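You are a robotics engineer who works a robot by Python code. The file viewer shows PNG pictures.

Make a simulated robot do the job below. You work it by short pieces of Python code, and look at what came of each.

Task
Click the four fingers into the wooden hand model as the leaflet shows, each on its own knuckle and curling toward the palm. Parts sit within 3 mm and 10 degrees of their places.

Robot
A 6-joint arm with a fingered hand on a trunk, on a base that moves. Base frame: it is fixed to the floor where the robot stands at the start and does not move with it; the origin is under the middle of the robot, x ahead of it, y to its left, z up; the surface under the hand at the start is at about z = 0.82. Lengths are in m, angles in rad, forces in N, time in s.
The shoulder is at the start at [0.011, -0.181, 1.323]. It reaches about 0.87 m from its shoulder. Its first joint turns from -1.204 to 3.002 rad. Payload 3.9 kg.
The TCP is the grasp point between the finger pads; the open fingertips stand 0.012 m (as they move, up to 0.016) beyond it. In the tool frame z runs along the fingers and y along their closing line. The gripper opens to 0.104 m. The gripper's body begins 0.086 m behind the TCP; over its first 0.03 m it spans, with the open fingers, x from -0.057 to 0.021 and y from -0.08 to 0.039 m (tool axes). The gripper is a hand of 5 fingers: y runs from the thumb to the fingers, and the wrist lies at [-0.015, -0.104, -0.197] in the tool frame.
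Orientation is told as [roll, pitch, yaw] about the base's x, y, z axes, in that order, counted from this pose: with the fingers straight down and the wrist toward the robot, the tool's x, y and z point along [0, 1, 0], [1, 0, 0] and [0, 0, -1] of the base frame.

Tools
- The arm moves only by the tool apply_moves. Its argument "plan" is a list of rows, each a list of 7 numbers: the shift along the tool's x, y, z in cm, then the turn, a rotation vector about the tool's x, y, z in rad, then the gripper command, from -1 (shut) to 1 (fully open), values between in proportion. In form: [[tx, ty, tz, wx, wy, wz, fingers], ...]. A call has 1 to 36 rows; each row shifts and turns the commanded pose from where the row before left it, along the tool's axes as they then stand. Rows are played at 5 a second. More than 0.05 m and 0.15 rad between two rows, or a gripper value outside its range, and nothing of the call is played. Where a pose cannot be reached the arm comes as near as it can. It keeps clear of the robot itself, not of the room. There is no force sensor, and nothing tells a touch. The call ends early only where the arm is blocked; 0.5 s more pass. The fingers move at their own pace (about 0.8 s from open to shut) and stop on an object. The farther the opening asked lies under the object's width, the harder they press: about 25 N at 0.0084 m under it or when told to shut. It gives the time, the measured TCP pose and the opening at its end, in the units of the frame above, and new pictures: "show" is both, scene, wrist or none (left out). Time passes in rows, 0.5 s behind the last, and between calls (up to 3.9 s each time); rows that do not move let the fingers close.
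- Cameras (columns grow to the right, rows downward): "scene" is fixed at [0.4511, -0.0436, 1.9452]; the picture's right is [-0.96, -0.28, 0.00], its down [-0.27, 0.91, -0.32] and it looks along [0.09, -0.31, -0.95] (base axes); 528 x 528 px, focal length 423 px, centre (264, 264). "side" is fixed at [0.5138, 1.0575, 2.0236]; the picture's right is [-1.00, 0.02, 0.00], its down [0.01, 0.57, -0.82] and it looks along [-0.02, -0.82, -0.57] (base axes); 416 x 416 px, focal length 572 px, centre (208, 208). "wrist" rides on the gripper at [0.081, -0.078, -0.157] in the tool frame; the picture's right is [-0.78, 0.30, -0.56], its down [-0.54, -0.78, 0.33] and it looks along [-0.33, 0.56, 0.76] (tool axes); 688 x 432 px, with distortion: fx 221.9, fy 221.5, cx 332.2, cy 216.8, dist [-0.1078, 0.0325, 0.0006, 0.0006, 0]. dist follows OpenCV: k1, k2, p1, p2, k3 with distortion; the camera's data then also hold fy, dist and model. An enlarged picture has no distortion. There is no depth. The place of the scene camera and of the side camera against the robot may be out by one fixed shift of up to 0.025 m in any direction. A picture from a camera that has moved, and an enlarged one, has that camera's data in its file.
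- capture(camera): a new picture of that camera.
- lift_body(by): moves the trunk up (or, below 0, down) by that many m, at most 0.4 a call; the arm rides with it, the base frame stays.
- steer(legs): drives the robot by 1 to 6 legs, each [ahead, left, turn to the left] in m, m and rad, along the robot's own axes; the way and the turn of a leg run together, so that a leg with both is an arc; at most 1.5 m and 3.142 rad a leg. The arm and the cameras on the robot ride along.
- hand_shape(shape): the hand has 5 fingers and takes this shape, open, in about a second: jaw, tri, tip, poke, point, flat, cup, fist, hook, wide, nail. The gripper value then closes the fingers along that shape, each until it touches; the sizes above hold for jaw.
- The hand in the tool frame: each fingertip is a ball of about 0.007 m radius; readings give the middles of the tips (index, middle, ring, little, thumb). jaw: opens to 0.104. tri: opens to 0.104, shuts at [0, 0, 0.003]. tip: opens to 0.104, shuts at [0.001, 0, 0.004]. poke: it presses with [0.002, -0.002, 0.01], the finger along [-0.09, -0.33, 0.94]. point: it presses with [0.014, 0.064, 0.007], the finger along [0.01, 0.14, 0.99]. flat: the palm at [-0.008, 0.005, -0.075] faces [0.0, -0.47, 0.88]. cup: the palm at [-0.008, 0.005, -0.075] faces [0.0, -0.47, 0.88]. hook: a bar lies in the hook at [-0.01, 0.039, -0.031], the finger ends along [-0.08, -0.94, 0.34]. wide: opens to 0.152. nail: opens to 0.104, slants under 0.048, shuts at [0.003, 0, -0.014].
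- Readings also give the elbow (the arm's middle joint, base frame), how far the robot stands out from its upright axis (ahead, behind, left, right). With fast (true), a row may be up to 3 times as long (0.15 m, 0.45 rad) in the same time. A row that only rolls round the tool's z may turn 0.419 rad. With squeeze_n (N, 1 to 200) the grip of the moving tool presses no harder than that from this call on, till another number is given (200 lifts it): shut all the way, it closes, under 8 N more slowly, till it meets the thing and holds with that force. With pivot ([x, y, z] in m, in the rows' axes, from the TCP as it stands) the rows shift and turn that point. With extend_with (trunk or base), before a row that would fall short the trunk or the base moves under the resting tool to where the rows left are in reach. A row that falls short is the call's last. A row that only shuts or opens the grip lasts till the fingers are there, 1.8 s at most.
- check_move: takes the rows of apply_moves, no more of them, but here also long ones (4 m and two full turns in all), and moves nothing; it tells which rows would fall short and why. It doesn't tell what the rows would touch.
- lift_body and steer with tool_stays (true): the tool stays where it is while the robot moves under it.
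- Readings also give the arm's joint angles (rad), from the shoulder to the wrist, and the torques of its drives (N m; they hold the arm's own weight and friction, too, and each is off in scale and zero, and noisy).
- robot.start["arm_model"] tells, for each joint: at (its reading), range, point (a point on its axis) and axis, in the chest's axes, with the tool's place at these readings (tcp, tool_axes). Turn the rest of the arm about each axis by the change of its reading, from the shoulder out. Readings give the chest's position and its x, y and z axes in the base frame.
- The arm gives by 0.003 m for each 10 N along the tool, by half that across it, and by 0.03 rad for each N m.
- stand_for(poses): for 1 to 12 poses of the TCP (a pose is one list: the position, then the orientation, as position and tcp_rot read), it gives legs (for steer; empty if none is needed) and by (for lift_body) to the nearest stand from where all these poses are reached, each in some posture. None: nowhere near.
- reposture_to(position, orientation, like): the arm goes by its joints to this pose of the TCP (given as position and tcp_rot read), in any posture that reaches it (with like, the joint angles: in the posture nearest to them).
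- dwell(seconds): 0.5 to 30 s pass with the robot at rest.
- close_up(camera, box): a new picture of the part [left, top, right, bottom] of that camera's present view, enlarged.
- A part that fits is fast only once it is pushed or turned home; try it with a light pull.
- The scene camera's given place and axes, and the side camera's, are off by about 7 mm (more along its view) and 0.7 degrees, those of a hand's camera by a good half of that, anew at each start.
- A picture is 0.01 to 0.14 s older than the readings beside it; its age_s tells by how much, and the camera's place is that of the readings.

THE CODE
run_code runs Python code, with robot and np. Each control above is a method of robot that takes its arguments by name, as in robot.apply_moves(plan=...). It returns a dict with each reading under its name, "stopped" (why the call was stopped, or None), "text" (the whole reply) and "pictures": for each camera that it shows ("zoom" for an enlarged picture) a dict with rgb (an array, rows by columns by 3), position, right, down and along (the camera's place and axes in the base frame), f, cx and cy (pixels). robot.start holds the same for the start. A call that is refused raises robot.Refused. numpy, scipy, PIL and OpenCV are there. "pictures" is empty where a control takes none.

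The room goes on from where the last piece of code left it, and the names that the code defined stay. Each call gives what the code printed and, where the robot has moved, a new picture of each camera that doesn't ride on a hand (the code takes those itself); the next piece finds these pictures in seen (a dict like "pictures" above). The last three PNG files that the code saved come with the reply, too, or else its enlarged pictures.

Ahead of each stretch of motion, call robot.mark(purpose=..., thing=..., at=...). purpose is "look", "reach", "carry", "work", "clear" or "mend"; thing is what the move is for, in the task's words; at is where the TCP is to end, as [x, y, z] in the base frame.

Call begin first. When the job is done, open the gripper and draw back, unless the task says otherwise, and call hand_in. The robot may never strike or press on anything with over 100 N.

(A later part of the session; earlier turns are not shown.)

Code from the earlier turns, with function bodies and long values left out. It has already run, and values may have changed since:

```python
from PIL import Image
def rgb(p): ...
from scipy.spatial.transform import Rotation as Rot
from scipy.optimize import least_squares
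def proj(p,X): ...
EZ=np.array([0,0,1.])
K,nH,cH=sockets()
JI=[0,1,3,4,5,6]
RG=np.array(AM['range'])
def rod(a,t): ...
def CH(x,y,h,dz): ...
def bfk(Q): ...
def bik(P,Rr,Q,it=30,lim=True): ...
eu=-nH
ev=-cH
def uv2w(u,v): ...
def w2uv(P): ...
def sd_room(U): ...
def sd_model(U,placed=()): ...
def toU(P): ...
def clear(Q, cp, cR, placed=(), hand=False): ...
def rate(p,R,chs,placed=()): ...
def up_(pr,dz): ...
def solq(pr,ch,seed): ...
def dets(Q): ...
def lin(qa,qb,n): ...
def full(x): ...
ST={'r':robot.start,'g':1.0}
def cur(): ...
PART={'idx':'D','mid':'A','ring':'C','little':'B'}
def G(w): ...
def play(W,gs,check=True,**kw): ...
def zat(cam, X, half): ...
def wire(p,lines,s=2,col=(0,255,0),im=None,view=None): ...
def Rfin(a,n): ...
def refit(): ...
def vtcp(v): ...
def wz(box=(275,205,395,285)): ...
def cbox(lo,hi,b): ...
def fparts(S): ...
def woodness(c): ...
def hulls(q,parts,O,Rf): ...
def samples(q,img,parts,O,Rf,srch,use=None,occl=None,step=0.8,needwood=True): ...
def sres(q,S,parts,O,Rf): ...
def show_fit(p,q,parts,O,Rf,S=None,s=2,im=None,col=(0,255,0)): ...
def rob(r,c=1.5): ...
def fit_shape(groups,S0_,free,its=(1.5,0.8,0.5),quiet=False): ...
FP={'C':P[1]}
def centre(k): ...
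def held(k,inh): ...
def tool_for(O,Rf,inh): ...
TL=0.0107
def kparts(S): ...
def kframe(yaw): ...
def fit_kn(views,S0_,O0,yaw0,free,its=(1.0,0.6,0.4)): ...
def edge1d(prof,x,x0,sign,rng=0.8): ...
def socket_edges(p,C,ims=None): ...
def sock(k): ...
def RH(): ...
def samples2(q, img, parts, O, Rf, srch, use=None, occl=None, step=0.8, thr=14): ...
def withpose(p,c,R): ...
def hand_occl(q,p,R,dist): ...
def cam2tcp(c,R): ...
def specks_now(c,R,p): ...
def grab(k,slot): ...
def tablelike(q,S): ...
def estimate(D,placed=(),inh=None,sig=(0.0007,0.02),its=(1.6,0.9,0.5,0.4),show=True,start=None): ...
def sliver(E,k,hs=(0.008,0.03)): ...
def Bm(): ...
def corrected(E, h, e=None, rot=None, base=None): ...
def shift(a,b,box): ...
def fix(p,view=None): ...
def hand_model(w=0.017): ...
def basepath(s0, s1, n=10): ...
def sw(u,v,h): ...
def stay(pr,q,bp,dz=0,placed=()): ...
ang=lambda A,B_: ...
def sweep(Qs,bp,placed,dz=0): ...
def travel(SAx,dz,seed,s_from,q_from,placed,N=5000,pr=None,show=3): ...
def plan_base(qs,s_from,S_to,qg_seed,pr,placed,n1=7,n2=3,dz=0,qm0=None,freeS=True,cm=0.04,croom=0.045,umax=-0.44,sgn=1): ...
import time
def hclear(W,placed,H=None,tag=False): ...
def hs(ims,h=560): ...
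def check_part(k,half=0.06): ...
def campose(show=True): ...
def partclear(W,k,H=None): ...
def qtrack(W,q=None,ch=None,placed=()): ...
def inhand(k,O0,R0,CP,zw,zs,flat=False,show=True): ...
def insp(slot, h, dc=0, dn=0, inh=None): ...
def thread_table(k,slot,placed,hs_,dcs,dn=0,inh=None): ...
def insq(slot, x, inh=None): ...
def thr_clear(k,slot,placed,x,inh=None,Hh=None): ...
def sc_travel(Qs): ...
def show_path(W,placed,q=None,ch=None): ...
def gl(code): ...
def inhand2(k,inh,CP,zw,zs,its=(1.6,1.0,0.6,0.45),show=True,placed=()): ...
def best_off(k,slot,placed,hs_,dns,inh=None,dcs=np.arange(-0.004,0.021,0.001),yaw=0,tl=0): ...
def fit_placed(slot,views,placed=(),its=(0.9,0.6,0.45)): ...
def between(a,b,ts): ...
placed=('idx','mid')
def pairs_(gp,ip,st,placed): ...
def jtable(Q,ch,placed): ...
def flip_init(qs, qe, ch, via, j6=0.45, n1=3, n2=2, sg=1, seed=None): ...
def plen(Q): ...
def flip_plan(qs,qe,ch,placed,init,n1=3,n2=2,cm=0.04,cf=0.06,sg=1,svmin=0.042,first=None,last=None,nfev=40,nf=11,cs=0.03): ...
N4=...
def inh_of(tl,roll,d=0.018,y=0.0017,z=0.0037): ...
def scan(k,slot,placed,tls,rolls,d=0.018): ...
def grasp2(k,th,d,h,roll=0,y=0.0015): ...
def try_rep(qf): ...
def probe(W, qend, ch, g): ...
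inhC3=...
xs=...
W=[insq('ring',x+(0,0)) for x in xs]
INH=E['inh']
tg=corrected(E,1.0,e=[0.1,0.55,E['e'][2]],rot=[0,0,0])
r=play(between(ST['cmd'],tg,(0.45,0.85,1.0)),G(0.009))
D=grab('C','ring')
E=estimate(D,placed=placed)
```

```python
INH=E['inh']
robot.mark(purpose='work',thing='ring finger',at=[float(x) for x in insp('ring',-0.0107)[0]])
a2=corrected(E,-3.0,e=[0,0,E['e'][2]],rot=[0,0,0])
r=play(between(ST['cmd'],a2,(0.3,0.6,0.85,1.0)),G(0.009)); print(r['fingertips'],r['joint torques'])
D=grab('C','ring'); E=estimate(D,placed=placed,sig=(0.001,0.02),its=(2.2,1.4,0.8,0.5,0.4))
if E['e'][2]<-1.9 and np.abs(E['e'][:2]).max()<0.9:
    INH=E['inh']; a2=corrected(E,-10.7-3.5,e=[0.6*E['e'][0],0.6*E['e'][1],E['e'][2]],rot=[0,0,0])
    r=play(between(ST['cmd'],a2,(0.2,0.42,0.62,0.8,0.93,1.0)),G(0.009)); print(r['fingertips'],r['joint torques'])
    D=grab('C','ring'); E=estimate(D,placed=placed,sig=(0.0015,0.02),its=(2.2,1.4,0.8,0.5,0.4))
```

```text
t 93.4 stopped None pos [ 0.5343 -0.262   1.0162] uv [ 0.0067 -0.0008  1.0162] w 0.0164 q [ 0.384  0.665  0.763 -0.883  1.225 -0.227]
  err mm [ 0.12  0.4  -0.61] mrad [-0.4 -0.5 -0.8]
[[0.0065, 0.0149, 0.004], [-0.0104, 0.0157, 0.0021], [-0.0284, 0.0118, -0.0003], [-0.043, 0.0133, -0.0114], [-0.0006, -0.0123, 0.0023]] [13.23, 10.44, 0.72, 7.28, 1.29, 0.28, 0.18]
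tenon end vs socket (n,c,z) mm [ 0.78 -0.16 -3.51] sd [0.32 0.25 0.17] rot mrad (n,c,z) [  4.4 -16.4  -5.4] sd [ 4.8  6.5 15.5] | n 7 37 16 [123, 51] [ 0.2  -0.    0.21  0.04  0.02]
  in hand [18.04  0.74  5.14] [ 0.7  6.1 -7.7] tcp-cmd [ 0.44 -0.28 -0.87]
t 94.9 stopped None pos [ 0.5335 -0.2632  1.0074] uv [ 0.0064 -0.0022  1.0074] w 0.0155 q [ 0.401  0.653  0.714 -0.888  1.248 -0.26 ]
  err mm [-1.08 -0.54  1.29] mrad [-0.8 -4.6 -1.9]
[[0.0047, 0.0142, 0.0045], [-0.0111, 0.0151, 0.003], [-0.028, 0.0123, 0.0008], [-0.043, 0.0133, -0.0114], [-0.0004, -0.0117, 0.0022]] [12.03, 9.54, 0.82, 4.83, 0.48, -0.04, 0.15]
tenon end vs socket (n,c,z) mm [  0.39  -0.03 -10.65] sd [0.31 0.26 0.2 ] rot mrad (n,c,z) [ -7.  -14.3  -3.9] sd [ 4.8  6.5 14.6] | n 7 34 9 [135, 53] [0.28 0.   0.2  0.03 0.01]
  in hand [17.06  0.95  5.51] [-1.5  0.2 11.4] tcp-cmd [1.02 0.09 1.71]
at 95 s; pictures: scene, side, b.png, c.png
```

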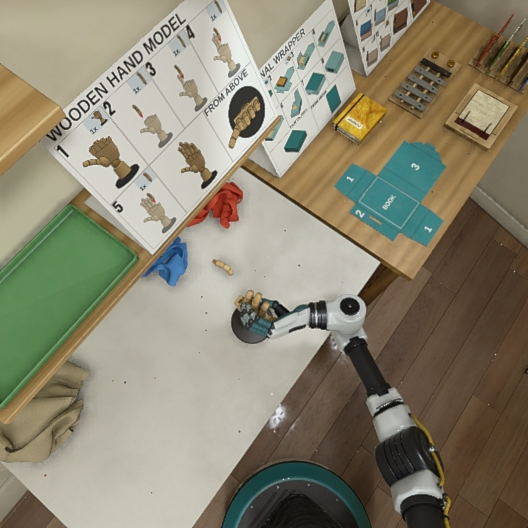

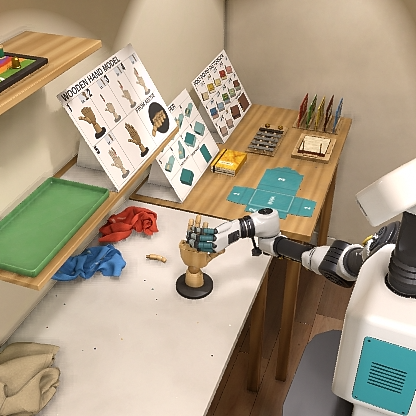

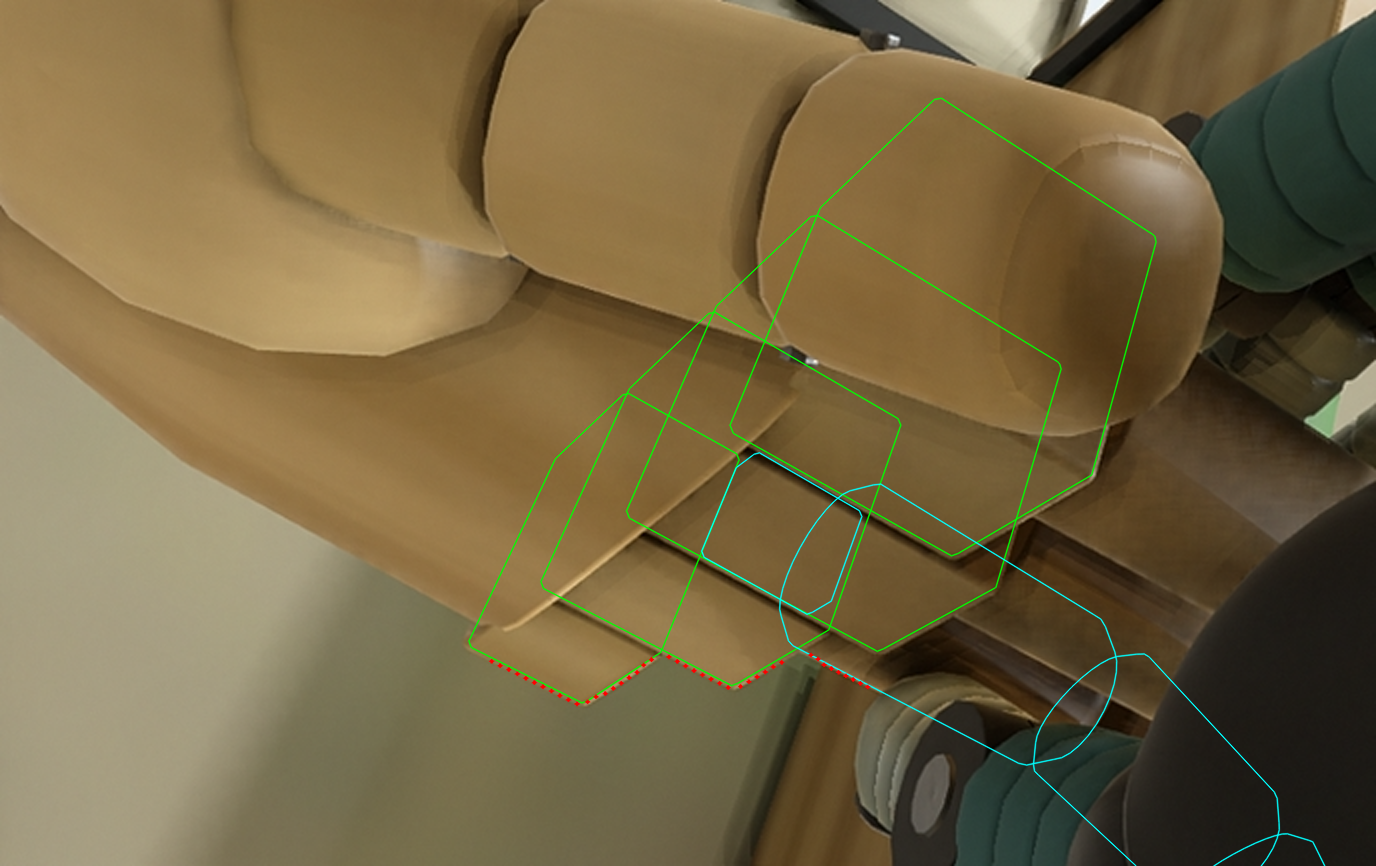

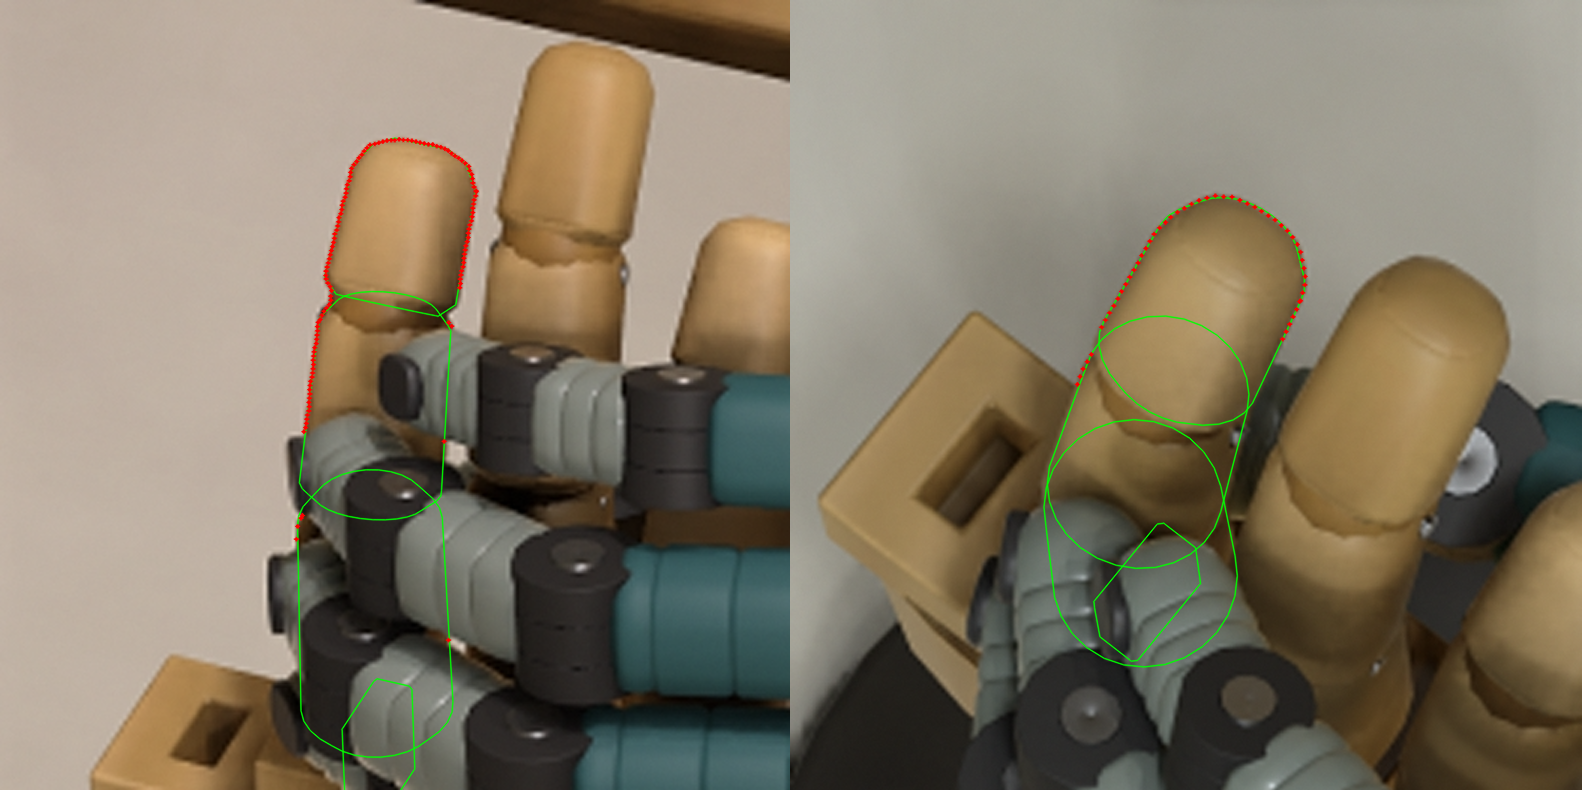

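```python
def pulltest(slot,dz=0.0054):
    k=PART[slot]; X=sock(slot)+RH()@centre(k)[3]; sa=zat('side',X-0.008*EZ,0.035); ka=zat('side',uv2w(0,0)+EZ*0.9,0.06); c0=campose(False)
    r=play(between(ST['cmd'],up_(ST['cmd'],dz),(0.5,0.85,1.0)),G(0.009)); print(r['fingertips'],r['joint torques'])
    sb=zat('side',X-0.008*EZ,0.035); kb=zat('side',uv2w(0,0)+EZ*0.9,0.06); c1=campose(); print('hand rose mm',((c1['t']-c0['t'])*1e3).round(2))
    q=fix(sa); kk=q['f']/((X-q['position'])@q['along'])*1e-3; u=proj(q,X)[0].astype(int)
    print('finger shift mm',shift(sa,sb,(u[0]-50,max(0,u[1]-55),u[0]+50,u[1]+20))/kk,'model',shift(ka,kb,(60,200,330,400))/kk*0.06/0.035)
    Image.fromarray(hs([rgb(sa),rgb(sb),rgb(kb)])).save('a.png'); return c1
CP=pulltest('ring')
```

```text
t 95.8 stopped None pos [ 0.5351 -0.263   1.01  ] uv [ 0.0078 -0.0014  1.01  ] w 0.0158 q [ 0.391  0.658  0.738 -0.888  1.236 -0.243]
  err mm [ 0.52 -0.34 -1.51] mrad [ 2.4  1.7 -1.8]
[[0.0069, 0.0147, 0.0039], [-0.0111, 0.0151, 0.003], [-0.027, 0.0117, 0.0007], [-0.043, 0.0133, -0.0114], [0.0006, -0.0113, 0.002]] [16.76, 11.81, 0.63, 9.67, 2.48, 0.55, -0.04]
specks 7 rms 0.34 dcam [-0.37  0.    0.21] [ 0.5 -1.5  1.4] tcp-cmd mm [-0.76  0.3  -2.04] mrad [ 3.3  0.1 -0.5] raw tcp-cmd [-0.25  0.09 -2.53]
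hand rose mm [0.13 0.12 1.62]
finger shift mm [ 0.0116 -0.0203] model [-0.0079 -0.0023]
at 96 s; pictures: scene, side, a.png
```

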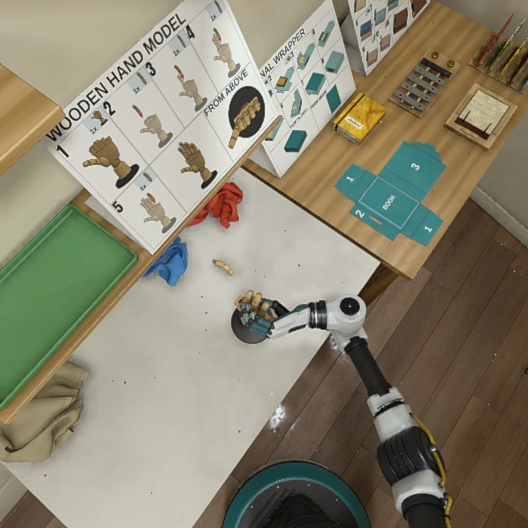

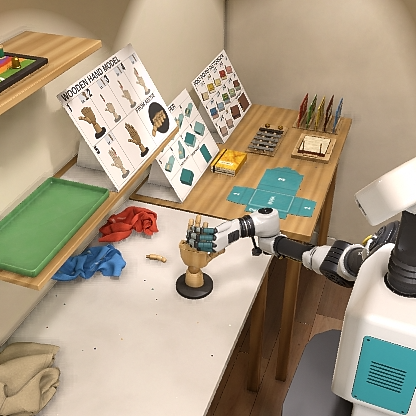

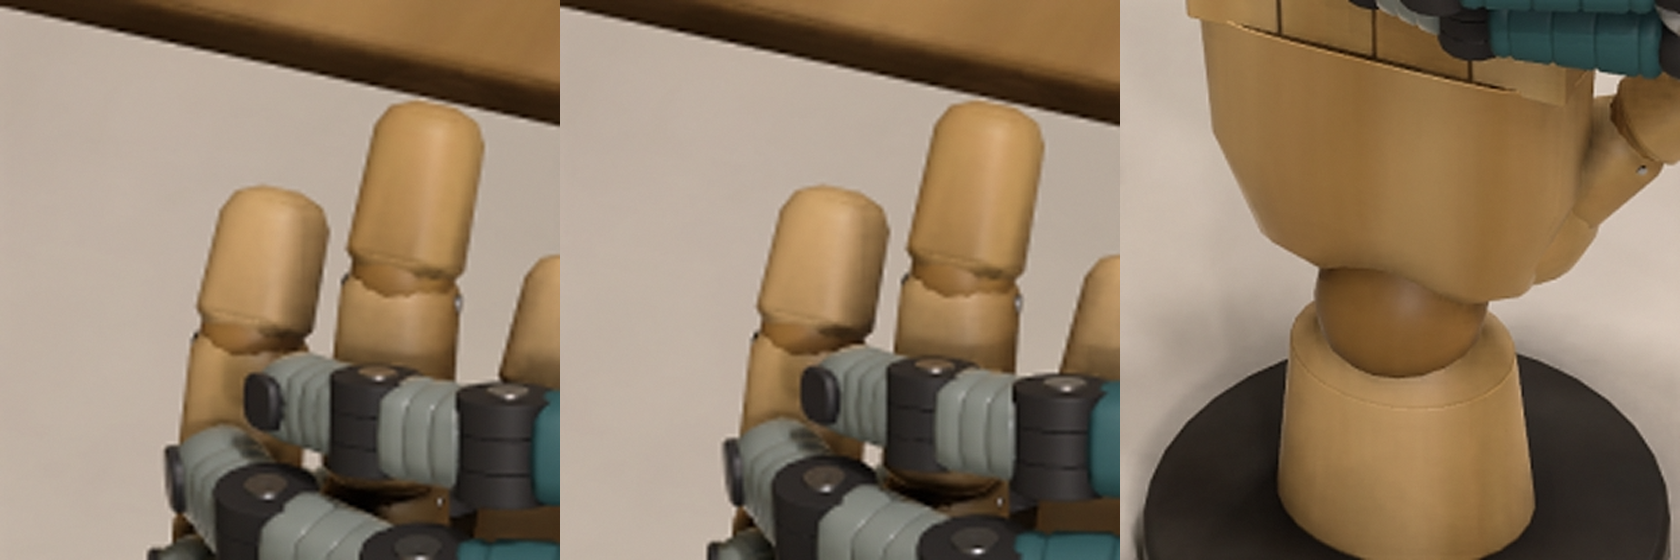

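```python
placed=('idx','mid','ring'); Hh=hand_model(0.0165)
scan('B','little',placed,(0.06,0.09,0.12,0.15),(-0.08,-0.04,0,0.04,0.08),d=0.0195)
def insx(slot,x,inh=None):
    h,dc,dn,yaw,tl,ro=x; tip=sock(slot)+EZ*h+cH*dc+nH*dn; Rf=rod(EZ,yaw)@rod(cH,tl)@rod(nH,ro)@RH()
    return tool_for(tip+Rf[:,0]*TL,Rf,inh or INH)
def thread_opt(k,slot,placed,inh,hs_,goal=0.008,x0=None,wr=0.06,end=(0,0,0,0,0)):
    H=np.vstack([Hh[:-8],held(k,inh)[2:]]); n=len(hs_)-1; sc=np.array([1e-3,1e-3,0.02,0.02,0.02])
    def mk(x): return np.column_stack([hs_,np.vstack([x.reshape(n,5)*sc,end])])
    def cl(X):
        W=[insx(slot,x,inh) for x in X]; P=np.array([p+H[:,:3]@R.T for p,R in W]); return sd_model(toU(P),placed)-H[:,3]
    def res(x):
        X=mk(x); Xd=np.vstack([X,(X[1:]+X[:-1])/2]); d=cl(Xd); pen=np.sqrt((np.maximum(0,goal-d)**4).sum(1))*1e6/3
        dX=np.diff(X[:,1:],axis=0)*np.array([1,1,wr,wr,wr])*1e3; return np.concatenate([pen,0.5*dX.ravel(),0.5*np.diff(dX,axis=0).ravel(),0.03*(X[:,1:]*np.array([1,1,wr,wr,wr])*1e3).ravel()])
    s=least_squares(res,(x0[:-1,1:]/sc).ravel(),max_nfev=60); X=mk(s.x); d=cl(X)
    print(np.column_stack([X*[1e3,1e3,1e3,57.3,57.3,57.3],d.min(1)*1e3,d.argmin(1)]).round(1)); return X
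inhB=inh_of(0.105,-0.01,0.0195); hs_=np.array([0.1,0.09,0.08,0.07,0.06,0.05,0.04,0.03,0.021,0.013,0.006])
x0=np.zeros((len(hs_),6)); x0[:,0]=hs_; x0[:,1]=np.interp(hs_,[0.006,0.03,0.06,0.1],[0,0.008,0.017,0.017]); x0[:,2]=np.interp(hs_,[0.006,0.03,0.1],[0,-0.003,-0.006])
t0=time.time(); XB=thread_opt('B','little',placed,inhB,hs_,x0=x0); print(time.time()-t0)
```

```text
tilt 0.06  3.3/ 3.3/ 2.5(131)  4.1/ 4.1/ 1.9(131)  4.8/ 4.5/ 0.9(  0)  3.7/ 3.3/ 0.2(  0)  2.7/ 2.3/ 0.2(131)
tilt 0.09  3.3/ 3.3/ 2.4(131)  4.1/ 4.1/ 1.9(131)  4.9/ 4.4/ 1.3(131)  3.9/ 3.2/ 0.7(131)  2.9/ 2.3/ 0.2(131)
tilt 0.12  3.0/ 3.3/ 2.4(131)  4.1/ 4.1/ 1.8(131)  4.9/ 4.5/ 1.3(131)  3.9/ 3.3/ 0.7(131)  2.9/ 2.4/ 0.2(131)
tilt 0.15  2.3/ 3.3/ 2.4( 89)  4.1/ 4.1/ 1.8(131)  5.0/ 4.8/ 1.3(131)  3.8/ 3.6/ 0.7(131)  2.8/ 2.5/ 0.2(131)
[[100.   17.   -5.9  -0.   -0.   -0.   31.6 204. ]
 [ 90.   17.   -5.6   0.    0.    0.   24.  204. ]
 [ 80.   17.1  -5.2   0.    0.1   0.1  17.3 206. ]
 [ 70.   17.   -4.7  -0.   -0.    0.2  11.9 206. ]
 [ 60.   16.3  -3.8  -0.6  -0.9  -0.3   9.  206. ]
 [ 50.   14.4  -2.1  -1.8  -2.8  -3.    6.8   2. ]
 [ 40.   10.9  -0.5  -3.1  -3.8  -8.2   5.4 128. ]
 [ 30.    6.   -0.8  -4.2  -0.1 -10.3   5.1   1. ]
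 [ 21.    3.5  -2.1  -5.7   1.   -7.8   5.6   2. ]
 [ 13.    2.4  -1.8  -5.1   0.3  -4.7   4.9   2. ]
 [  6.    0.    0.    0.    0.    0.    4.  206. ]]
61.79477334022522
at 96 s; pictures: none, as the robot has not moved
```

```python
HM=hand_model(0.034)
gB=grasp2('B',7,0.019,0.0122,-0.04); print(w2uv(gB[0]),(gB[1].T@FP['B'][1]).round(3),((FP['B'][0]-gB[0])@gB[1]*1e3).round(1))
U=toU(gB[0]+HM[:,:3]@gB[1].T); print('hand room',(sd_room(U+[0,0,0.02])-HM[:,3]).min(),'cam',U[-1],'model',(sd_model(U,placed)-HM[:,3]).min())
st=[(u,v,h,dz) for u in (-0.44,-0.48,-0.52) for v in (0.15,0.25,0.35,0.45,0.55) for h in (-1.0,-0.7,-0.44,-0.2,0.05) for dz in (0,-0.08,-0.16,-0.24,-0.32)]
t0=time.time(); O_=rate(gB[0],gB[1],[CH(*sw(*s[:3]),s[3]) for s in st],placed); rows=[]
for s,o in zip(st,O_):
    for x in o: rows.append([*s,np.sign(dets(x['q'][None])[0][0]),x['sc'],x['mg'],x['sv'],*x['cl'],*x['q'][JI]])
rows=np.array(rows); print(time.time()-t0); print(rows[np.argsort(-rows[:,5])][:30].round(3))
```

```text
[[ 0.1665 -0.073   0.8321]] [[-0.993 -0.002  0.117]
 [-0.005 -0.998 -0.06 ]
 [-0.117  0.06  -0.991]] [18.9  1.6  5.8]
hand room 0.01953494236578924 cam [0.2094 0.0183 1.0114] model 0.05543292231706394
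5.523285865783691
[[-0.44   0.45  -0.44  -0.24  -1.     0.539  0.579  0.067  0.103  0.062  0.031  1.048  0.318  0.779 -0.297 -1.428  1.047]
 [-0.48   0.35  -0.44  -0.24  -1.     0.523  0.531  0.066  0.086  0.062  0.026  1.094  0.129  0.719 -0.45  -1.461  1.176]
 [-0.44   0.45  -0.2   -0.08  -1.     0.523  0.792  0.065  0.115  0.062  0.028  0.629  0.574  0.827 -0.076 -1.207  1.282]
 [-0.44   0.35  -0.44  -0.16  -1.     0.513  0.546  0.091  0.074  0.062  0.026  0.835  0.145  0.952 -0.417 -1.447  1.2  ]
 [-0.44   0.35  -0.44  -0.08  -1.     0.503  0.536  0.07   0.07   0.062  0.025  0.803  0.134  0.742 -0.448 -1.232  1.313]
 [-0.44   0.45  -0.2   -0.16  -1.     0.503  0.574  0.077  0.123  0.062  0.025  0.644  0.639  1.042 -0.015 -1.433  1.224]
 [-0.48   0.45  -0.2   -0.24  -1.     0.488  0.552  0.061  0.127  0.062  0.031  0.959  0.593  0.815 -0.144 -1.455  1.103]
 [-0.44   0.45  -0.44  -0.32  -1.     0.456  0.456  0.068  0.108  0.031  0.031  1.184  0.321  0.79  -0.319 -1.551  0.974]
 [-0.52   0.35  -0.2   -0.24  -1.     0.448  0.514  0.064  0.11   0.062  0.022  1.04   0.396  0.758 -0.321 -1.493  1.209]
 [-0.44   0.45  -0.44  -0.16  -1.     0.436  0.608  0.055  0.099  0.062  0.031  0.979  0.304  0.643 -0.311 -1.243  1.133]
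 [-0.48   0.35  -0.44  -0.32  -1.     0.424  0.424  0.067  0.091  0.037  0.024  1.22   0.13   0.734 -0.458 -1.583  1.103]
 [-0.48   0.45  -0.2   -0.32  -1.     0.424  0.433  0.061  0.131  0.028  0.031  1.115  0.598  0.819 -0.195 -1.574  1.014]
 [-0.48   0.35  -0.44  -0.16  -1.     0.411  0.526  0.051  0.083  0.062  0.026  1.031  0.124  0.574 -0.466 -1.279  1.277]
 [-0.48   0.35  -0.2   -0.08  -1.     0.409  0.734  0.069  0.096  0.062  0.02   0.727  0.383  0.789 -0.276 -1.273  1.376]
 [-0.48   0.45  -0.2   -0.16  -1.     0.408  0.647  0.051  0.122  0.062  0.031  0.886  0.562  0.681 -0.153 -1.269  1.183]
 [-0.52   0.35  -0.2   -0.16  -1.     0.407  0.583  0.051  0.106  0.062  0.024  0.972  0.377  0.618 -0.329 -1.312  1.304]
 [-0.44   0.45   0.05   0.    -1.     0.406  0.784  0.055  0.135  0.062  0.02   0.237  0.798  0.819  0.191 -1.029  1.528]
 [-0.48   0.45   0.05  -0.08  -1.     0.406  0.804  0.051  0.142  0.062  0.021  0.399  0.855  0.839  0.202 -1.182  1.417]
 [-0.44   0.45  -0.2   -0.24  -1.     0.4    0.4    0.078  0.13   0.033  0.02   0.744  0.68   1.138 -0.003 -1.607  1.149]
 [-0.52   0.35  -0.2   -0.32  -1.     0.398  0.398  0.064  0.115  0.033  0.022  1.179  0.4    0.766 -0.356 -1.609  1.126]
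 [-0.44   0.35  -0.44  -0.24  -1.     0.394  0.394  0.1    0.08   0.03   0.023  0.93   0.152  1.046 -0.415 -1.613  1.109]
 [-0.44   0.35  -0.2    0.    -1.     0.38   0.765  0.072  0.076  0.062  0.019  0.56   0.37   0.799 -0.276 -1.149  1.472]
 [-0.48   0.35  -0.2   -0.16  -1.     0.363  0.514  0.086  0.101  0.062  0.018  0.755  0.42   0.998 -0.237 -1.493  1.284]
 [-0.44   0.25  -0.44  -0.08  -1.     0.351  0.36   0.088  0.037  0.062  0.018  0.732 -0.041  0.878 -0.595 -1.349  1.391]
 [-0.48   0.25  -0.44  -0.16  -1.     0.35   0.358  0.074  0.06   0.062  0.017  0.942 -0.044  0.751 -0.583 -1.422  1.351]
 [-0.52   0.45   0.05  -0.24  -1.     0.346  0.564  0.043  0.151  0.062  0.026  0.785  0.908  0.818  0.096 -1.443  1.192]
 [-0.52   0.45   0.05  -0.32  -1.     0.339  0.444  0.042  0.154  0.036  0.027  0.987  0.915  0.809 -0.001 -1.563  1.077]
 [-0.44   0.25  -0.44  -0.16  -1.     0.326  0.356  0.106  0.048  0.062  0.016  0.783 -0.046  1.057 -0.582 -1.543  1.267]
 [-0.44   0.35  -0.2   -0.08  -1.     0.323  0.599  0.096  0.086  0.062  0.016  0.535  0.424  1.096 -0.2   -1.408  1.382]
 [-0.44   0.55  -0.2   -0.32  -1.     0.316  0.583  0.04   0.145  0.056  0.031  1.167  0.767  0.649 -0.097 -1.425  0.888]]
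at 96 s; pictures: none, as the robot has not moved
```

```python
INHB=inh_of(0.105,-0.01,0.019)
ipB=insx('little',(0.0,0,0,0,0,0),INHB); tpB=insx('little',(0.1,0.017,-0.006,0,0,0),INHB)
st=np.array([(u,v,h,dz) for u in (-0.42,-0.44,-0.46,-0.48,-0.5) for v in np.arange(0.28,0.5,0.03) for h in np.arange(-0.6,0.15,0.1) for dz in (0,-0.05,-0.1,-0.16,-0.22) if np.hypot(u+0.15,v-0.582)>0.36])
cs_=[CH(*sw(*s[:3]),s[3]) for s in st]; cp=np.array([c[0] for c in cs_]); cR=np.array([c[1] for c in cs_]); n=len(st)
def solve_all(pr,seed,cp,cR):
    Q,e,sv=bik(np.einsum('ni,nij->nj',pr[0]-cp,cR),cR.transpose(0,2,1)@pr[1],np.tile(full(seed),(len(cp),1)),30,lim=False); a,b,c=clear(Q,cp,cR,placed); d,sv=dets(Q)
    mg=np.minimum(Q-RG[:,0],RG[:,1]-Q)[:,JI].min(1); return Q,np.column_stack([np.where(e<1e-4,mg,-1),sv*np.sign(d),a,b,c])
Qg,Ag=solve_all(gB,[0.7,0.4,0.8,-0.25,-1.25,1.3],cp,cR); Ql,Al=solve_all(up_(gB,0.03),[0.7,0.4,0.8,-0.25,-1.25,1.3],cp,cR)
Qi,Ai=solve_all(ipB,[0.1,0.9,1.2,-0.6,0.9,-0.3],cp,cR); Qt,At=solve_all(tpB,[0.1,0.9,1.2,-0.6,0.9,-0.3],cp,cR)
sc1=np.minimum.reduce([Ag[:,0],-Ag[:,1]*9,Ag[:,4]*15,Al[:,4]*15,Ai[:,0],Ai[:,1]*9,At[:,1]*9,At[:,0]])
i=np.argsort(-sc1)[:20]; print(np.column_stack([st[i],sc1[i],Ag[i][:,[1,4]],Al[i][:,[3,4]],Ai[i][:,1],At[i][:,1],Qg[i][:,JI],Qi[i][:,JI]]).round(3))
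m=st[:,3]==0; i=np.where(m)[0][np.argsort(-sc1[m])[:8]]; print(np.column_stack([st[i],sc1[i],Ag[i][:,[1,4]],Al[i][:,[3,4]],Ai[i][:,1],At[i][:,1],Qg[i][:,JI],Qi[i][:,JI]]).round(3))
```

```text
[[-0.48   0.34  -0.5   -0.22   0.4   -0.054  0.027  0.032  0.034  0.074  0.075  1.124  0.046  0.595 -0.499 -1.378  1.225  0.253  0.92   1.704 -1.132  0.756  0.66 ]
 [-0.46   0.37  -0.5   -0.16   0.399 -0.056  0.029  0.032  0.039  0.061  0.044  1.013  0.1    0.615 -0.463 -1.279  1.232  0.043  0.97   1.668 -0.841  0.697  0.313]
 [-0.46   0.37  -0.6   -0.22   0.397 -0.045  0.03   0.032  0.04   0.097  0.096  1.17  -0.005  0.504 -0.507 -1.311  1.197  0.374  0.794  1.616 -1.203  0.937  0.645]
 [-0.46   0.34  -0.5   -0.16   0.393 -0.066  0.026  0.032  0.035  0.067  0.05   0.971  0.051  0.7   -0.494 -1.337  1.248  0.051  0.921  1.735 -0.968  0.663  0.415]
 [-0.46   0.37  -0.5   -0.22   0.39  -0.068  0.03   0.032  0.035  0.043  0.049  1.057  0.103  0.731 -0.447 -1.42   1.155  0.108  1.087  1.72  -0.83   0.67   0.457]
 [-0.46   0.34  -0.5   -0.22   0.387 -0.077  0.026  0.032  0.031  0.051  0.054  1.022  0.053  0.803 -0.483 -1.471  1.173  0.132  1.034  1.784 -0.98   0.647  0.585]
 [-0.48   0.37  -0.5   -0.22   0.376 -0.042  0.029  0.032  0.039  0.069  0.071  1.176  0.093  0.487 -0.475 -1.309  1.213  0.248  0.964  1.633 -1.016  0.784  0.559]
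 [-0.46   0.34  -0.5   -0.1    0.375 -0.044  0.025  0.032  0.035  0.087  0.059  0.972  0.05   0.494 -0.529 -1.158  1.355  0.008  0.795  1.648 -0.971  0.714  0.251]
 [-0.44   0.34  -0.5   -0.05   0.372 -0.046  0.025  0.032  0.035  0.095  0.051  0.88   0.055  0.501 -0.543 -1.084  1.401 -0.094  0.745  1.619 -0.884  0.722  0.064]
 [-0.42   0.34  -0.6   -0.05   0.367 -0.048  0.026  0.032  0.038  0.108  0.085  0.875 -0.035  0.513 -0.594 -1.079  1.378 -0.001  0.635  1.598 -1.063  0.845  0.161]
 [-0.48   0.31  -0.5   -0.22   0.364 -0.063  0.024  0.032  0.03   0.078  0.081  1.088 -0.004  0.667 -0.53  -1.43   1.243  0.268  0.865  1.769 -1.266  0.749  0.772]
 [-0.42   0.34  -0.6   -0.1    0.362 -0.072  0.027  0.032  0.039  0.096  0.072  0.852 -0.04   0.73  -0.553 -1.244  1.267  0.024  0.728  1.696 -1.069  0.795  0.307]
 [-0.46   0.31  -0.5   -0.16   0.361 -0.074  0.024  0.032  0.031  0.071  0.058  0.94   0.     0.76  -0.532 -1.381  1.268  0.068  0.862  1.793 -1.117  0.649  0.533]
 [-0.44   0.34  -0.6   -0.1    0.358 -0.047  0.026  0.032  0.037  0.104  0.09   0.965 -0.043  0.508 -0.576 -1.155  1.334  0.107  0.666  1.63  -1.148  0.849  0.341]
 [-0.42   0.34  -0.6   -0.16   0.358 -0.087  0.029  0.032  0.035  0.079  0.064  0.879 -0.043  0.881 -0.532 -1.399  1.175  0.083  0.842  1.782 -1.075  0.753  0.483]
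 [-0.42   0.34  -0.6   -0.22   0.356 -0.096  0.027  0.032  0.032  0.065  0.067  0.942 -0.046  0.965 -0.525 -1.527  1.104  0.182  0.939  1.832 -1.095  0.748  0.663]
 [-0.44   0.34  -0.6   -0.16   0.354 -0.069  0.028  0.032  0.037  0.093  0.084  0.968 -0.047  0.707 -0.543 -1.328  1.225  0.175  0.76   1.714 -1.175  0.827  0.527]
 [-0.44   0.34  -0.6   -0.22   0.351 -0.079  0.028  0.032  0.033  0.084  0.085  1.02  -0.05   0.808 -0.529 -1.461  1.149  0.283  0.836  1.762 -1.212  0.841  0.712]
 [-0.46   0.34  -0.6   -0.16   0.351 -0.042  0.026  0.032  0.037  0.103  0.1    1.089 -0.05   0.463 -0.56  -1.226  1.297  0.256  0.69   1.646 -1.252  0.887  0.546]
 [-0.44   0.31  -0.5   -0.1    0.349 -0.077  0.023  0.032  0.032  0.075  0.04   0.823  0.005  0.783 -0.539 -1.298  1.315 -0.083  0.805  1.779 -0.994  0.622  0.281]]
[[-0.42   0.34  -0.5    0.     0.343 -0.038  0.025  0.032  0.036  0.108  0.052  0.825  0.06   0.428 -0.577 -0.975  1.477 -0.164  0.68   1.558 -0.824  0.763 -0.106]
 [-0.42   0.31  -0.5    0.     0.329 -0.05   0.022  0.032  0.032  0.102  0.06   0.775  0.012  0.526 -0.603 -1.038  1.488 -0.173  0.623  1.618 -0.923  0.725 -0.05 ]
 [-0.42   0.28  -0.5    0.     0.29  -0.057  0.019  0.032  0.028  0.094  0.067  0.742 -0.037  0.586 -0.639 -1.084  1.509 -0.177  0.559  1.67  -1.036  0.7    0.014]
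 [-0.44   0.28  -0.4    0.     0.267 -0.055  0.018  0.032  0.025  0.087  0.032  0.747  0.052  0.575 -0.577 -1.093  1.533 -0.254  0.65   1.69  -0.843  0.583 -0.104]
 [-0.42   0.28  -0.6    0.     0.251 -0.028  0.019  0.032  0.03   0.101  0.092  0.88  -0.119  0.309 -0.741 -0.97   1.594 -0.048  0.435  1.6   -1.227  0.844  0.105]
 [-0.44   0.28  -0.5    0.     0.207 -0.023  0.018  0.032  0.028  0.096  0.078  0.902 -0.035  0.274 -0.691 -0.964  1.62  -0.102  0.524  1.61  -1.094  0.734  0.048]
 [-0.46   0.28  -0.4    0.     0.146 -0.016  0.018  0.032  0.026  0.09   0.054  0.927  0.052  0.22  -0.646 -0.947  1.648 -0.172  0.615  1.624 -0.92   0.623 -0.046]
 [-0.44   0.31  -0.4    0.     0.082 -0.047  0.021  0.032  0.029  0.089  0.009  0.778  0.1    0.512 -0.544 -1.043  1.512 -0.264  0.718  1.645 -0.708  0.612 -0.185]]
at 96 s; pictures: none, as the robot has not moved
```

```python
SB=np.array([-0.47,0.36,-0.52]); DZ=-0.2; chB=CH(*sw(*SB),DZ)
qn,ch=cur(); Snow=tuple(ST['r']['robot x, y, heading'])
wd=(ST['cmd'][0]+nH*0.078+EZ*0.004,ST['cmd'][1]); qw_,s=solq(wd,ch,qn); print(qw_[JI],hclear([wd],placed))
preB=up_(gB,0.027); qeB,s=solq(preB,chB,[1.07,0.07,0.63,-0.48,-1.35,1.21]); print(qeB[JI],s)
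def plan_ride(qs,qe,ride,placed,init,nA,nD,cm=0.042,first=(),last=(),lastr=(),nfev=50,cr=0.04):
    c0,c1=ride[0],ride[-1]
    def mk(x): X=np.zeros((nA+nD+1,7)); X[:,JI]=x.reshape(-1,6); return np.vstack([qs,X,qe])
    def dense(N):
        A=np.vstack([lin(N[i],N[i+1],3)[:-1] for i in range(nA+1)]); B=np.tile(N[nA+1],(len(ride),1)); C=np.vstack([lin(N[i],N[i+1],3)[1:] for i in range(nA+1,len(N)-1)])
        cs=[c0]*len(A)+list(ride)+[c1]*len(C); return np.vstack([A,B,C]),np.array([c[0] for c in cs]),np.array([c[1] for c in cs]),len(A)
    def res(x,info=False):
        Q,cp,cR,la=dense(mk(x)); n=len(Q); t,R,_,_=bfk(Q); T_=cp+np.einsum('nij,nj->ni',cR,t); Rw=cR@R; a,b,c=clear(Q,cp,cR,placed,True); d,sv=dets(Q)
        need=np.full(n,cm); need[la:la+len(ride)]=0.055 if len(ride)>1 else cm; nr=np.full(n,cr); nr[la:la+len(ride)]=0.05 if len(ride)>1 else cr
        if len(first): need[:len(first)]=first; 
        if len(last): need[-len(last):]=last
        if len(lastr): nr[-len(lastr):]=lastr
        mg=np.minimum(Q-RG[:,0],RG[:,1]-Q)[:,JI]
        if info: zz=Rw[:,:,2]; print(np.column_stack([Q[:,JI],toU(T_),zz@eu,zz@ev,zz[:,2],a,b,c,sv*np.sign(d)]).round(3)); print('len',np.linalg.norm(np.diff(T_,axis=0),axis=1).sum())
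        return np.concatenate([np.diff(T_,axis=0).ravel(),0.15*Rot.from_matrix(Rw[1:]@Rw[:-1].transpose(0,2,1)).as_rotvec().ravel(),0.09*np.diff(Q[:,JI],axis=0).ravel(),
            4*np.maximum(0,0.033-a),6*np.maximum(0,nr-b),6*np.maximum(0,need-c),0.6*np.maximum(0,0.25-mg).ravel(),[5*max(0,0.055-sv[la])]])
    s=least_squares(res,init[:,JI].ravel(),max_nfev=nfev); return mk(s.x),s.cost,(lambda:res(s.x,True))
bpB=basepath(Snow,sw(*SB),4); ride=[CH(*b,0) for b in bpB]+[CH(*sw(*SB),DZ*t_) for t_ in (0.25,0.5,0.75,1)]
outs=[]
for qm0 in (full([0.75,0.0,1.35,-0.45,-1.3,1.1]),full([0.2,0.45,1.7,-0.5,0.6,0.0])):
    t0=time.time(); nA,nD=(4,2) if qm0[5]<0 else (2,4)
    ini=np.vstack([lin(qw_,qm0,nA+2)[1:],lin(qm0,qeB,nD+2)[1:-1]])
    if qm0[5]<0: ini[:nA]=np.vstack([N4[2],N4[3],N4[4],N4[5]])
    Nn_,c,inf=plan_ride(qw_,qeB,ride,placed,ini,nA,nD,first=(0.025,0.03),last=(0.036,0.033),lastr=(0.035,0.03,0.025),nfev=35); outs.append((c,Nn_,inf,nA,nD)); print(c,time.time()-t0)
best_o=min(outs,key=lambda o:o[0]); _=best_o[2]()
```

```text
[ 0.0141  0.8098  1.0995 -0.6029  1.1063 -0.2722] [(np.float64(0.025942799213381267), np.int64(158))]
[ 1.1238  0.0603  0.6202 -0.4796 -1.3852  1.1848] 0.4538030219795095
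0.07362669424205799 12.73508906364441
0.186552797673992 15.097698450088501
[[ 0.014  0.81   1.099 -0.603  1.106 -0.272 -0.073 -0.002  1.015  0.997  0.045 -0.068  0.137  0.107  0.031  0.072]
 [-0.082  0.784  1.289 -0.438  0.899 -0.075 -0.07   0.02   1.026  0.988 -0.028 -0.154  0.134  0.117  0.028  0.077]
 [-0.178  0.757  1.479 -0.274  0.691  0.123 -0.075  0.044  1.03   0.959 -0.034 -0.282  0.131  0.14   0.042  0.073]
 [-0.141  0.647  1.627 -0.215  0.37   0.283 -0.048  0.06   1.043  0.918 -0.097 -0.384  0.115  0.144  0.039  0.059]
 [-0.105  0.537  1.775 -0.157  0.05   0.443 -0.033  0.08   1.056  0.865 -0.079 -0.495  0.097  0.135  0.05   0.013]
 [ 0.028  0.433  1.844 -0.081 -0.319  0.532 -0.004  0.079  1.072  0.793 -0.063 -0.606  0.074  0.116  0.042 -0.056]
 [ 0.16   0.329  1.912 -0.004 -0.687  0.62   0.013  0.1    1.086  0.708  0.053 -0.704  0.05   0.105  0.059 -0.116]
 [ 0.387  0.228  1.835  0.012 -1.082  0.718  0.041  0.114  1.094  0.567  0.166 -0.807  0.03   0.079  0.074 -0.127]
 [ 0.615  0.126  1.758  0.027 -1.476  0.816  0.053  0.155  1.121  0.402  0.327 -0.855  0.032  0.078  0.118 -0.129]
 [ 0.69  -0.036  1.687 -0.121 -1.637  0.965  0.054  0.209  1.117  0.335  0.412 -0.847  0.027  0.082  0.158 -0.136]
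 [ 0.766 -0.199  1.617 -0.269 -1.797  1.113  0.046  0.271  1.123  0.272  0.479 -0.835  0.029  0.119  0.216 -0.14 ]
 [ 0.766 -0.199  1.617 -0.269 -1.797  1.113  0.068  0.225  1.123  0.285  0.471 -0.835  0.029  0.08   0.178 -0.14 ]
 [ 0.766 -0.199  1.617 -0.269 -1.797  1.113  0.089  0.179  1.123  0.297  0.463 -0.835  0.029  0.054  0.145 -0.14 ]
 [ 0.766 -0.199  1.617 -0.269 -1.797  1.113  0.109  0.132  1.123  0.31   0.455 -0.835  0.029  0.03   0.117 -0.14 ]
 [ 0.766 -0.199  1.617 -0.269 -1.797  1.113  0.109  0.132  1.073  0.31   0.455 -0.835  0.029  0.032  0.091 -0.14 ]
 [ 0.766 -0.199  1.617 -0.269 -1.797  1.113  0.109  0.132  1.023  0.31   0.455 -0.835  0.029  0.039  0.067 -0.14 ]
 [ 0.766 -0.199  1.617 -0.269 -1.797  1.113  0.109  0.132  0.973  0.31   0.455 -0.835  0.029  0.054  0.054 -0.14 ]
 [ 0.766 -0.199  1.617 -0.269 -1.797  1.113  0.109  0.132  0.923  0.31   0.455 -0.835  0.029  0.038  0.041 -0.14 ]
 [ 0.788 -0.193  1.433 -0.4   -1.64   1.251  0.141  0.105  0.9    0.382  0.342 -0.859  0.032  0.039  0.037 -0.144]
 [ 0.81  -0.187  1.248 -0.531 -1.482  1.389  0.167  0.081  0.877  0.437  0.217 -0.873  0.035  0.036  0.046 -0.127]
 [ 0.894 -0.13   1.093 -0.517 -1.493  1.354  0.173  0.05   0.87   0.346  0.177 -0.921  0.047  0.033  0.044 -0.111]
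 [ 0.977 -0.073  0.937 -0.502 -1.503  1.319  0.172  0.016  0.866  0.251  0.144 -0.957  0.059  0.031  0.04  -0.093]
 [ 1.051 -0.006  0.778 -0.491 -1.444  1.252  0.173 -0.028  0.862  0.18   0.1   -0.979  0.07   0.028  0.044 -0.075]
 [ 1.124  0.06   0.62  -0.48  -1.385  1.185  0.167 -0.073  0.859  0.109  0.068 -0.992  0.081  0.027  0.037 -0.057]]
len 0.9739659004827654
at 96 s; pictures: none, as the robot has not moved
```

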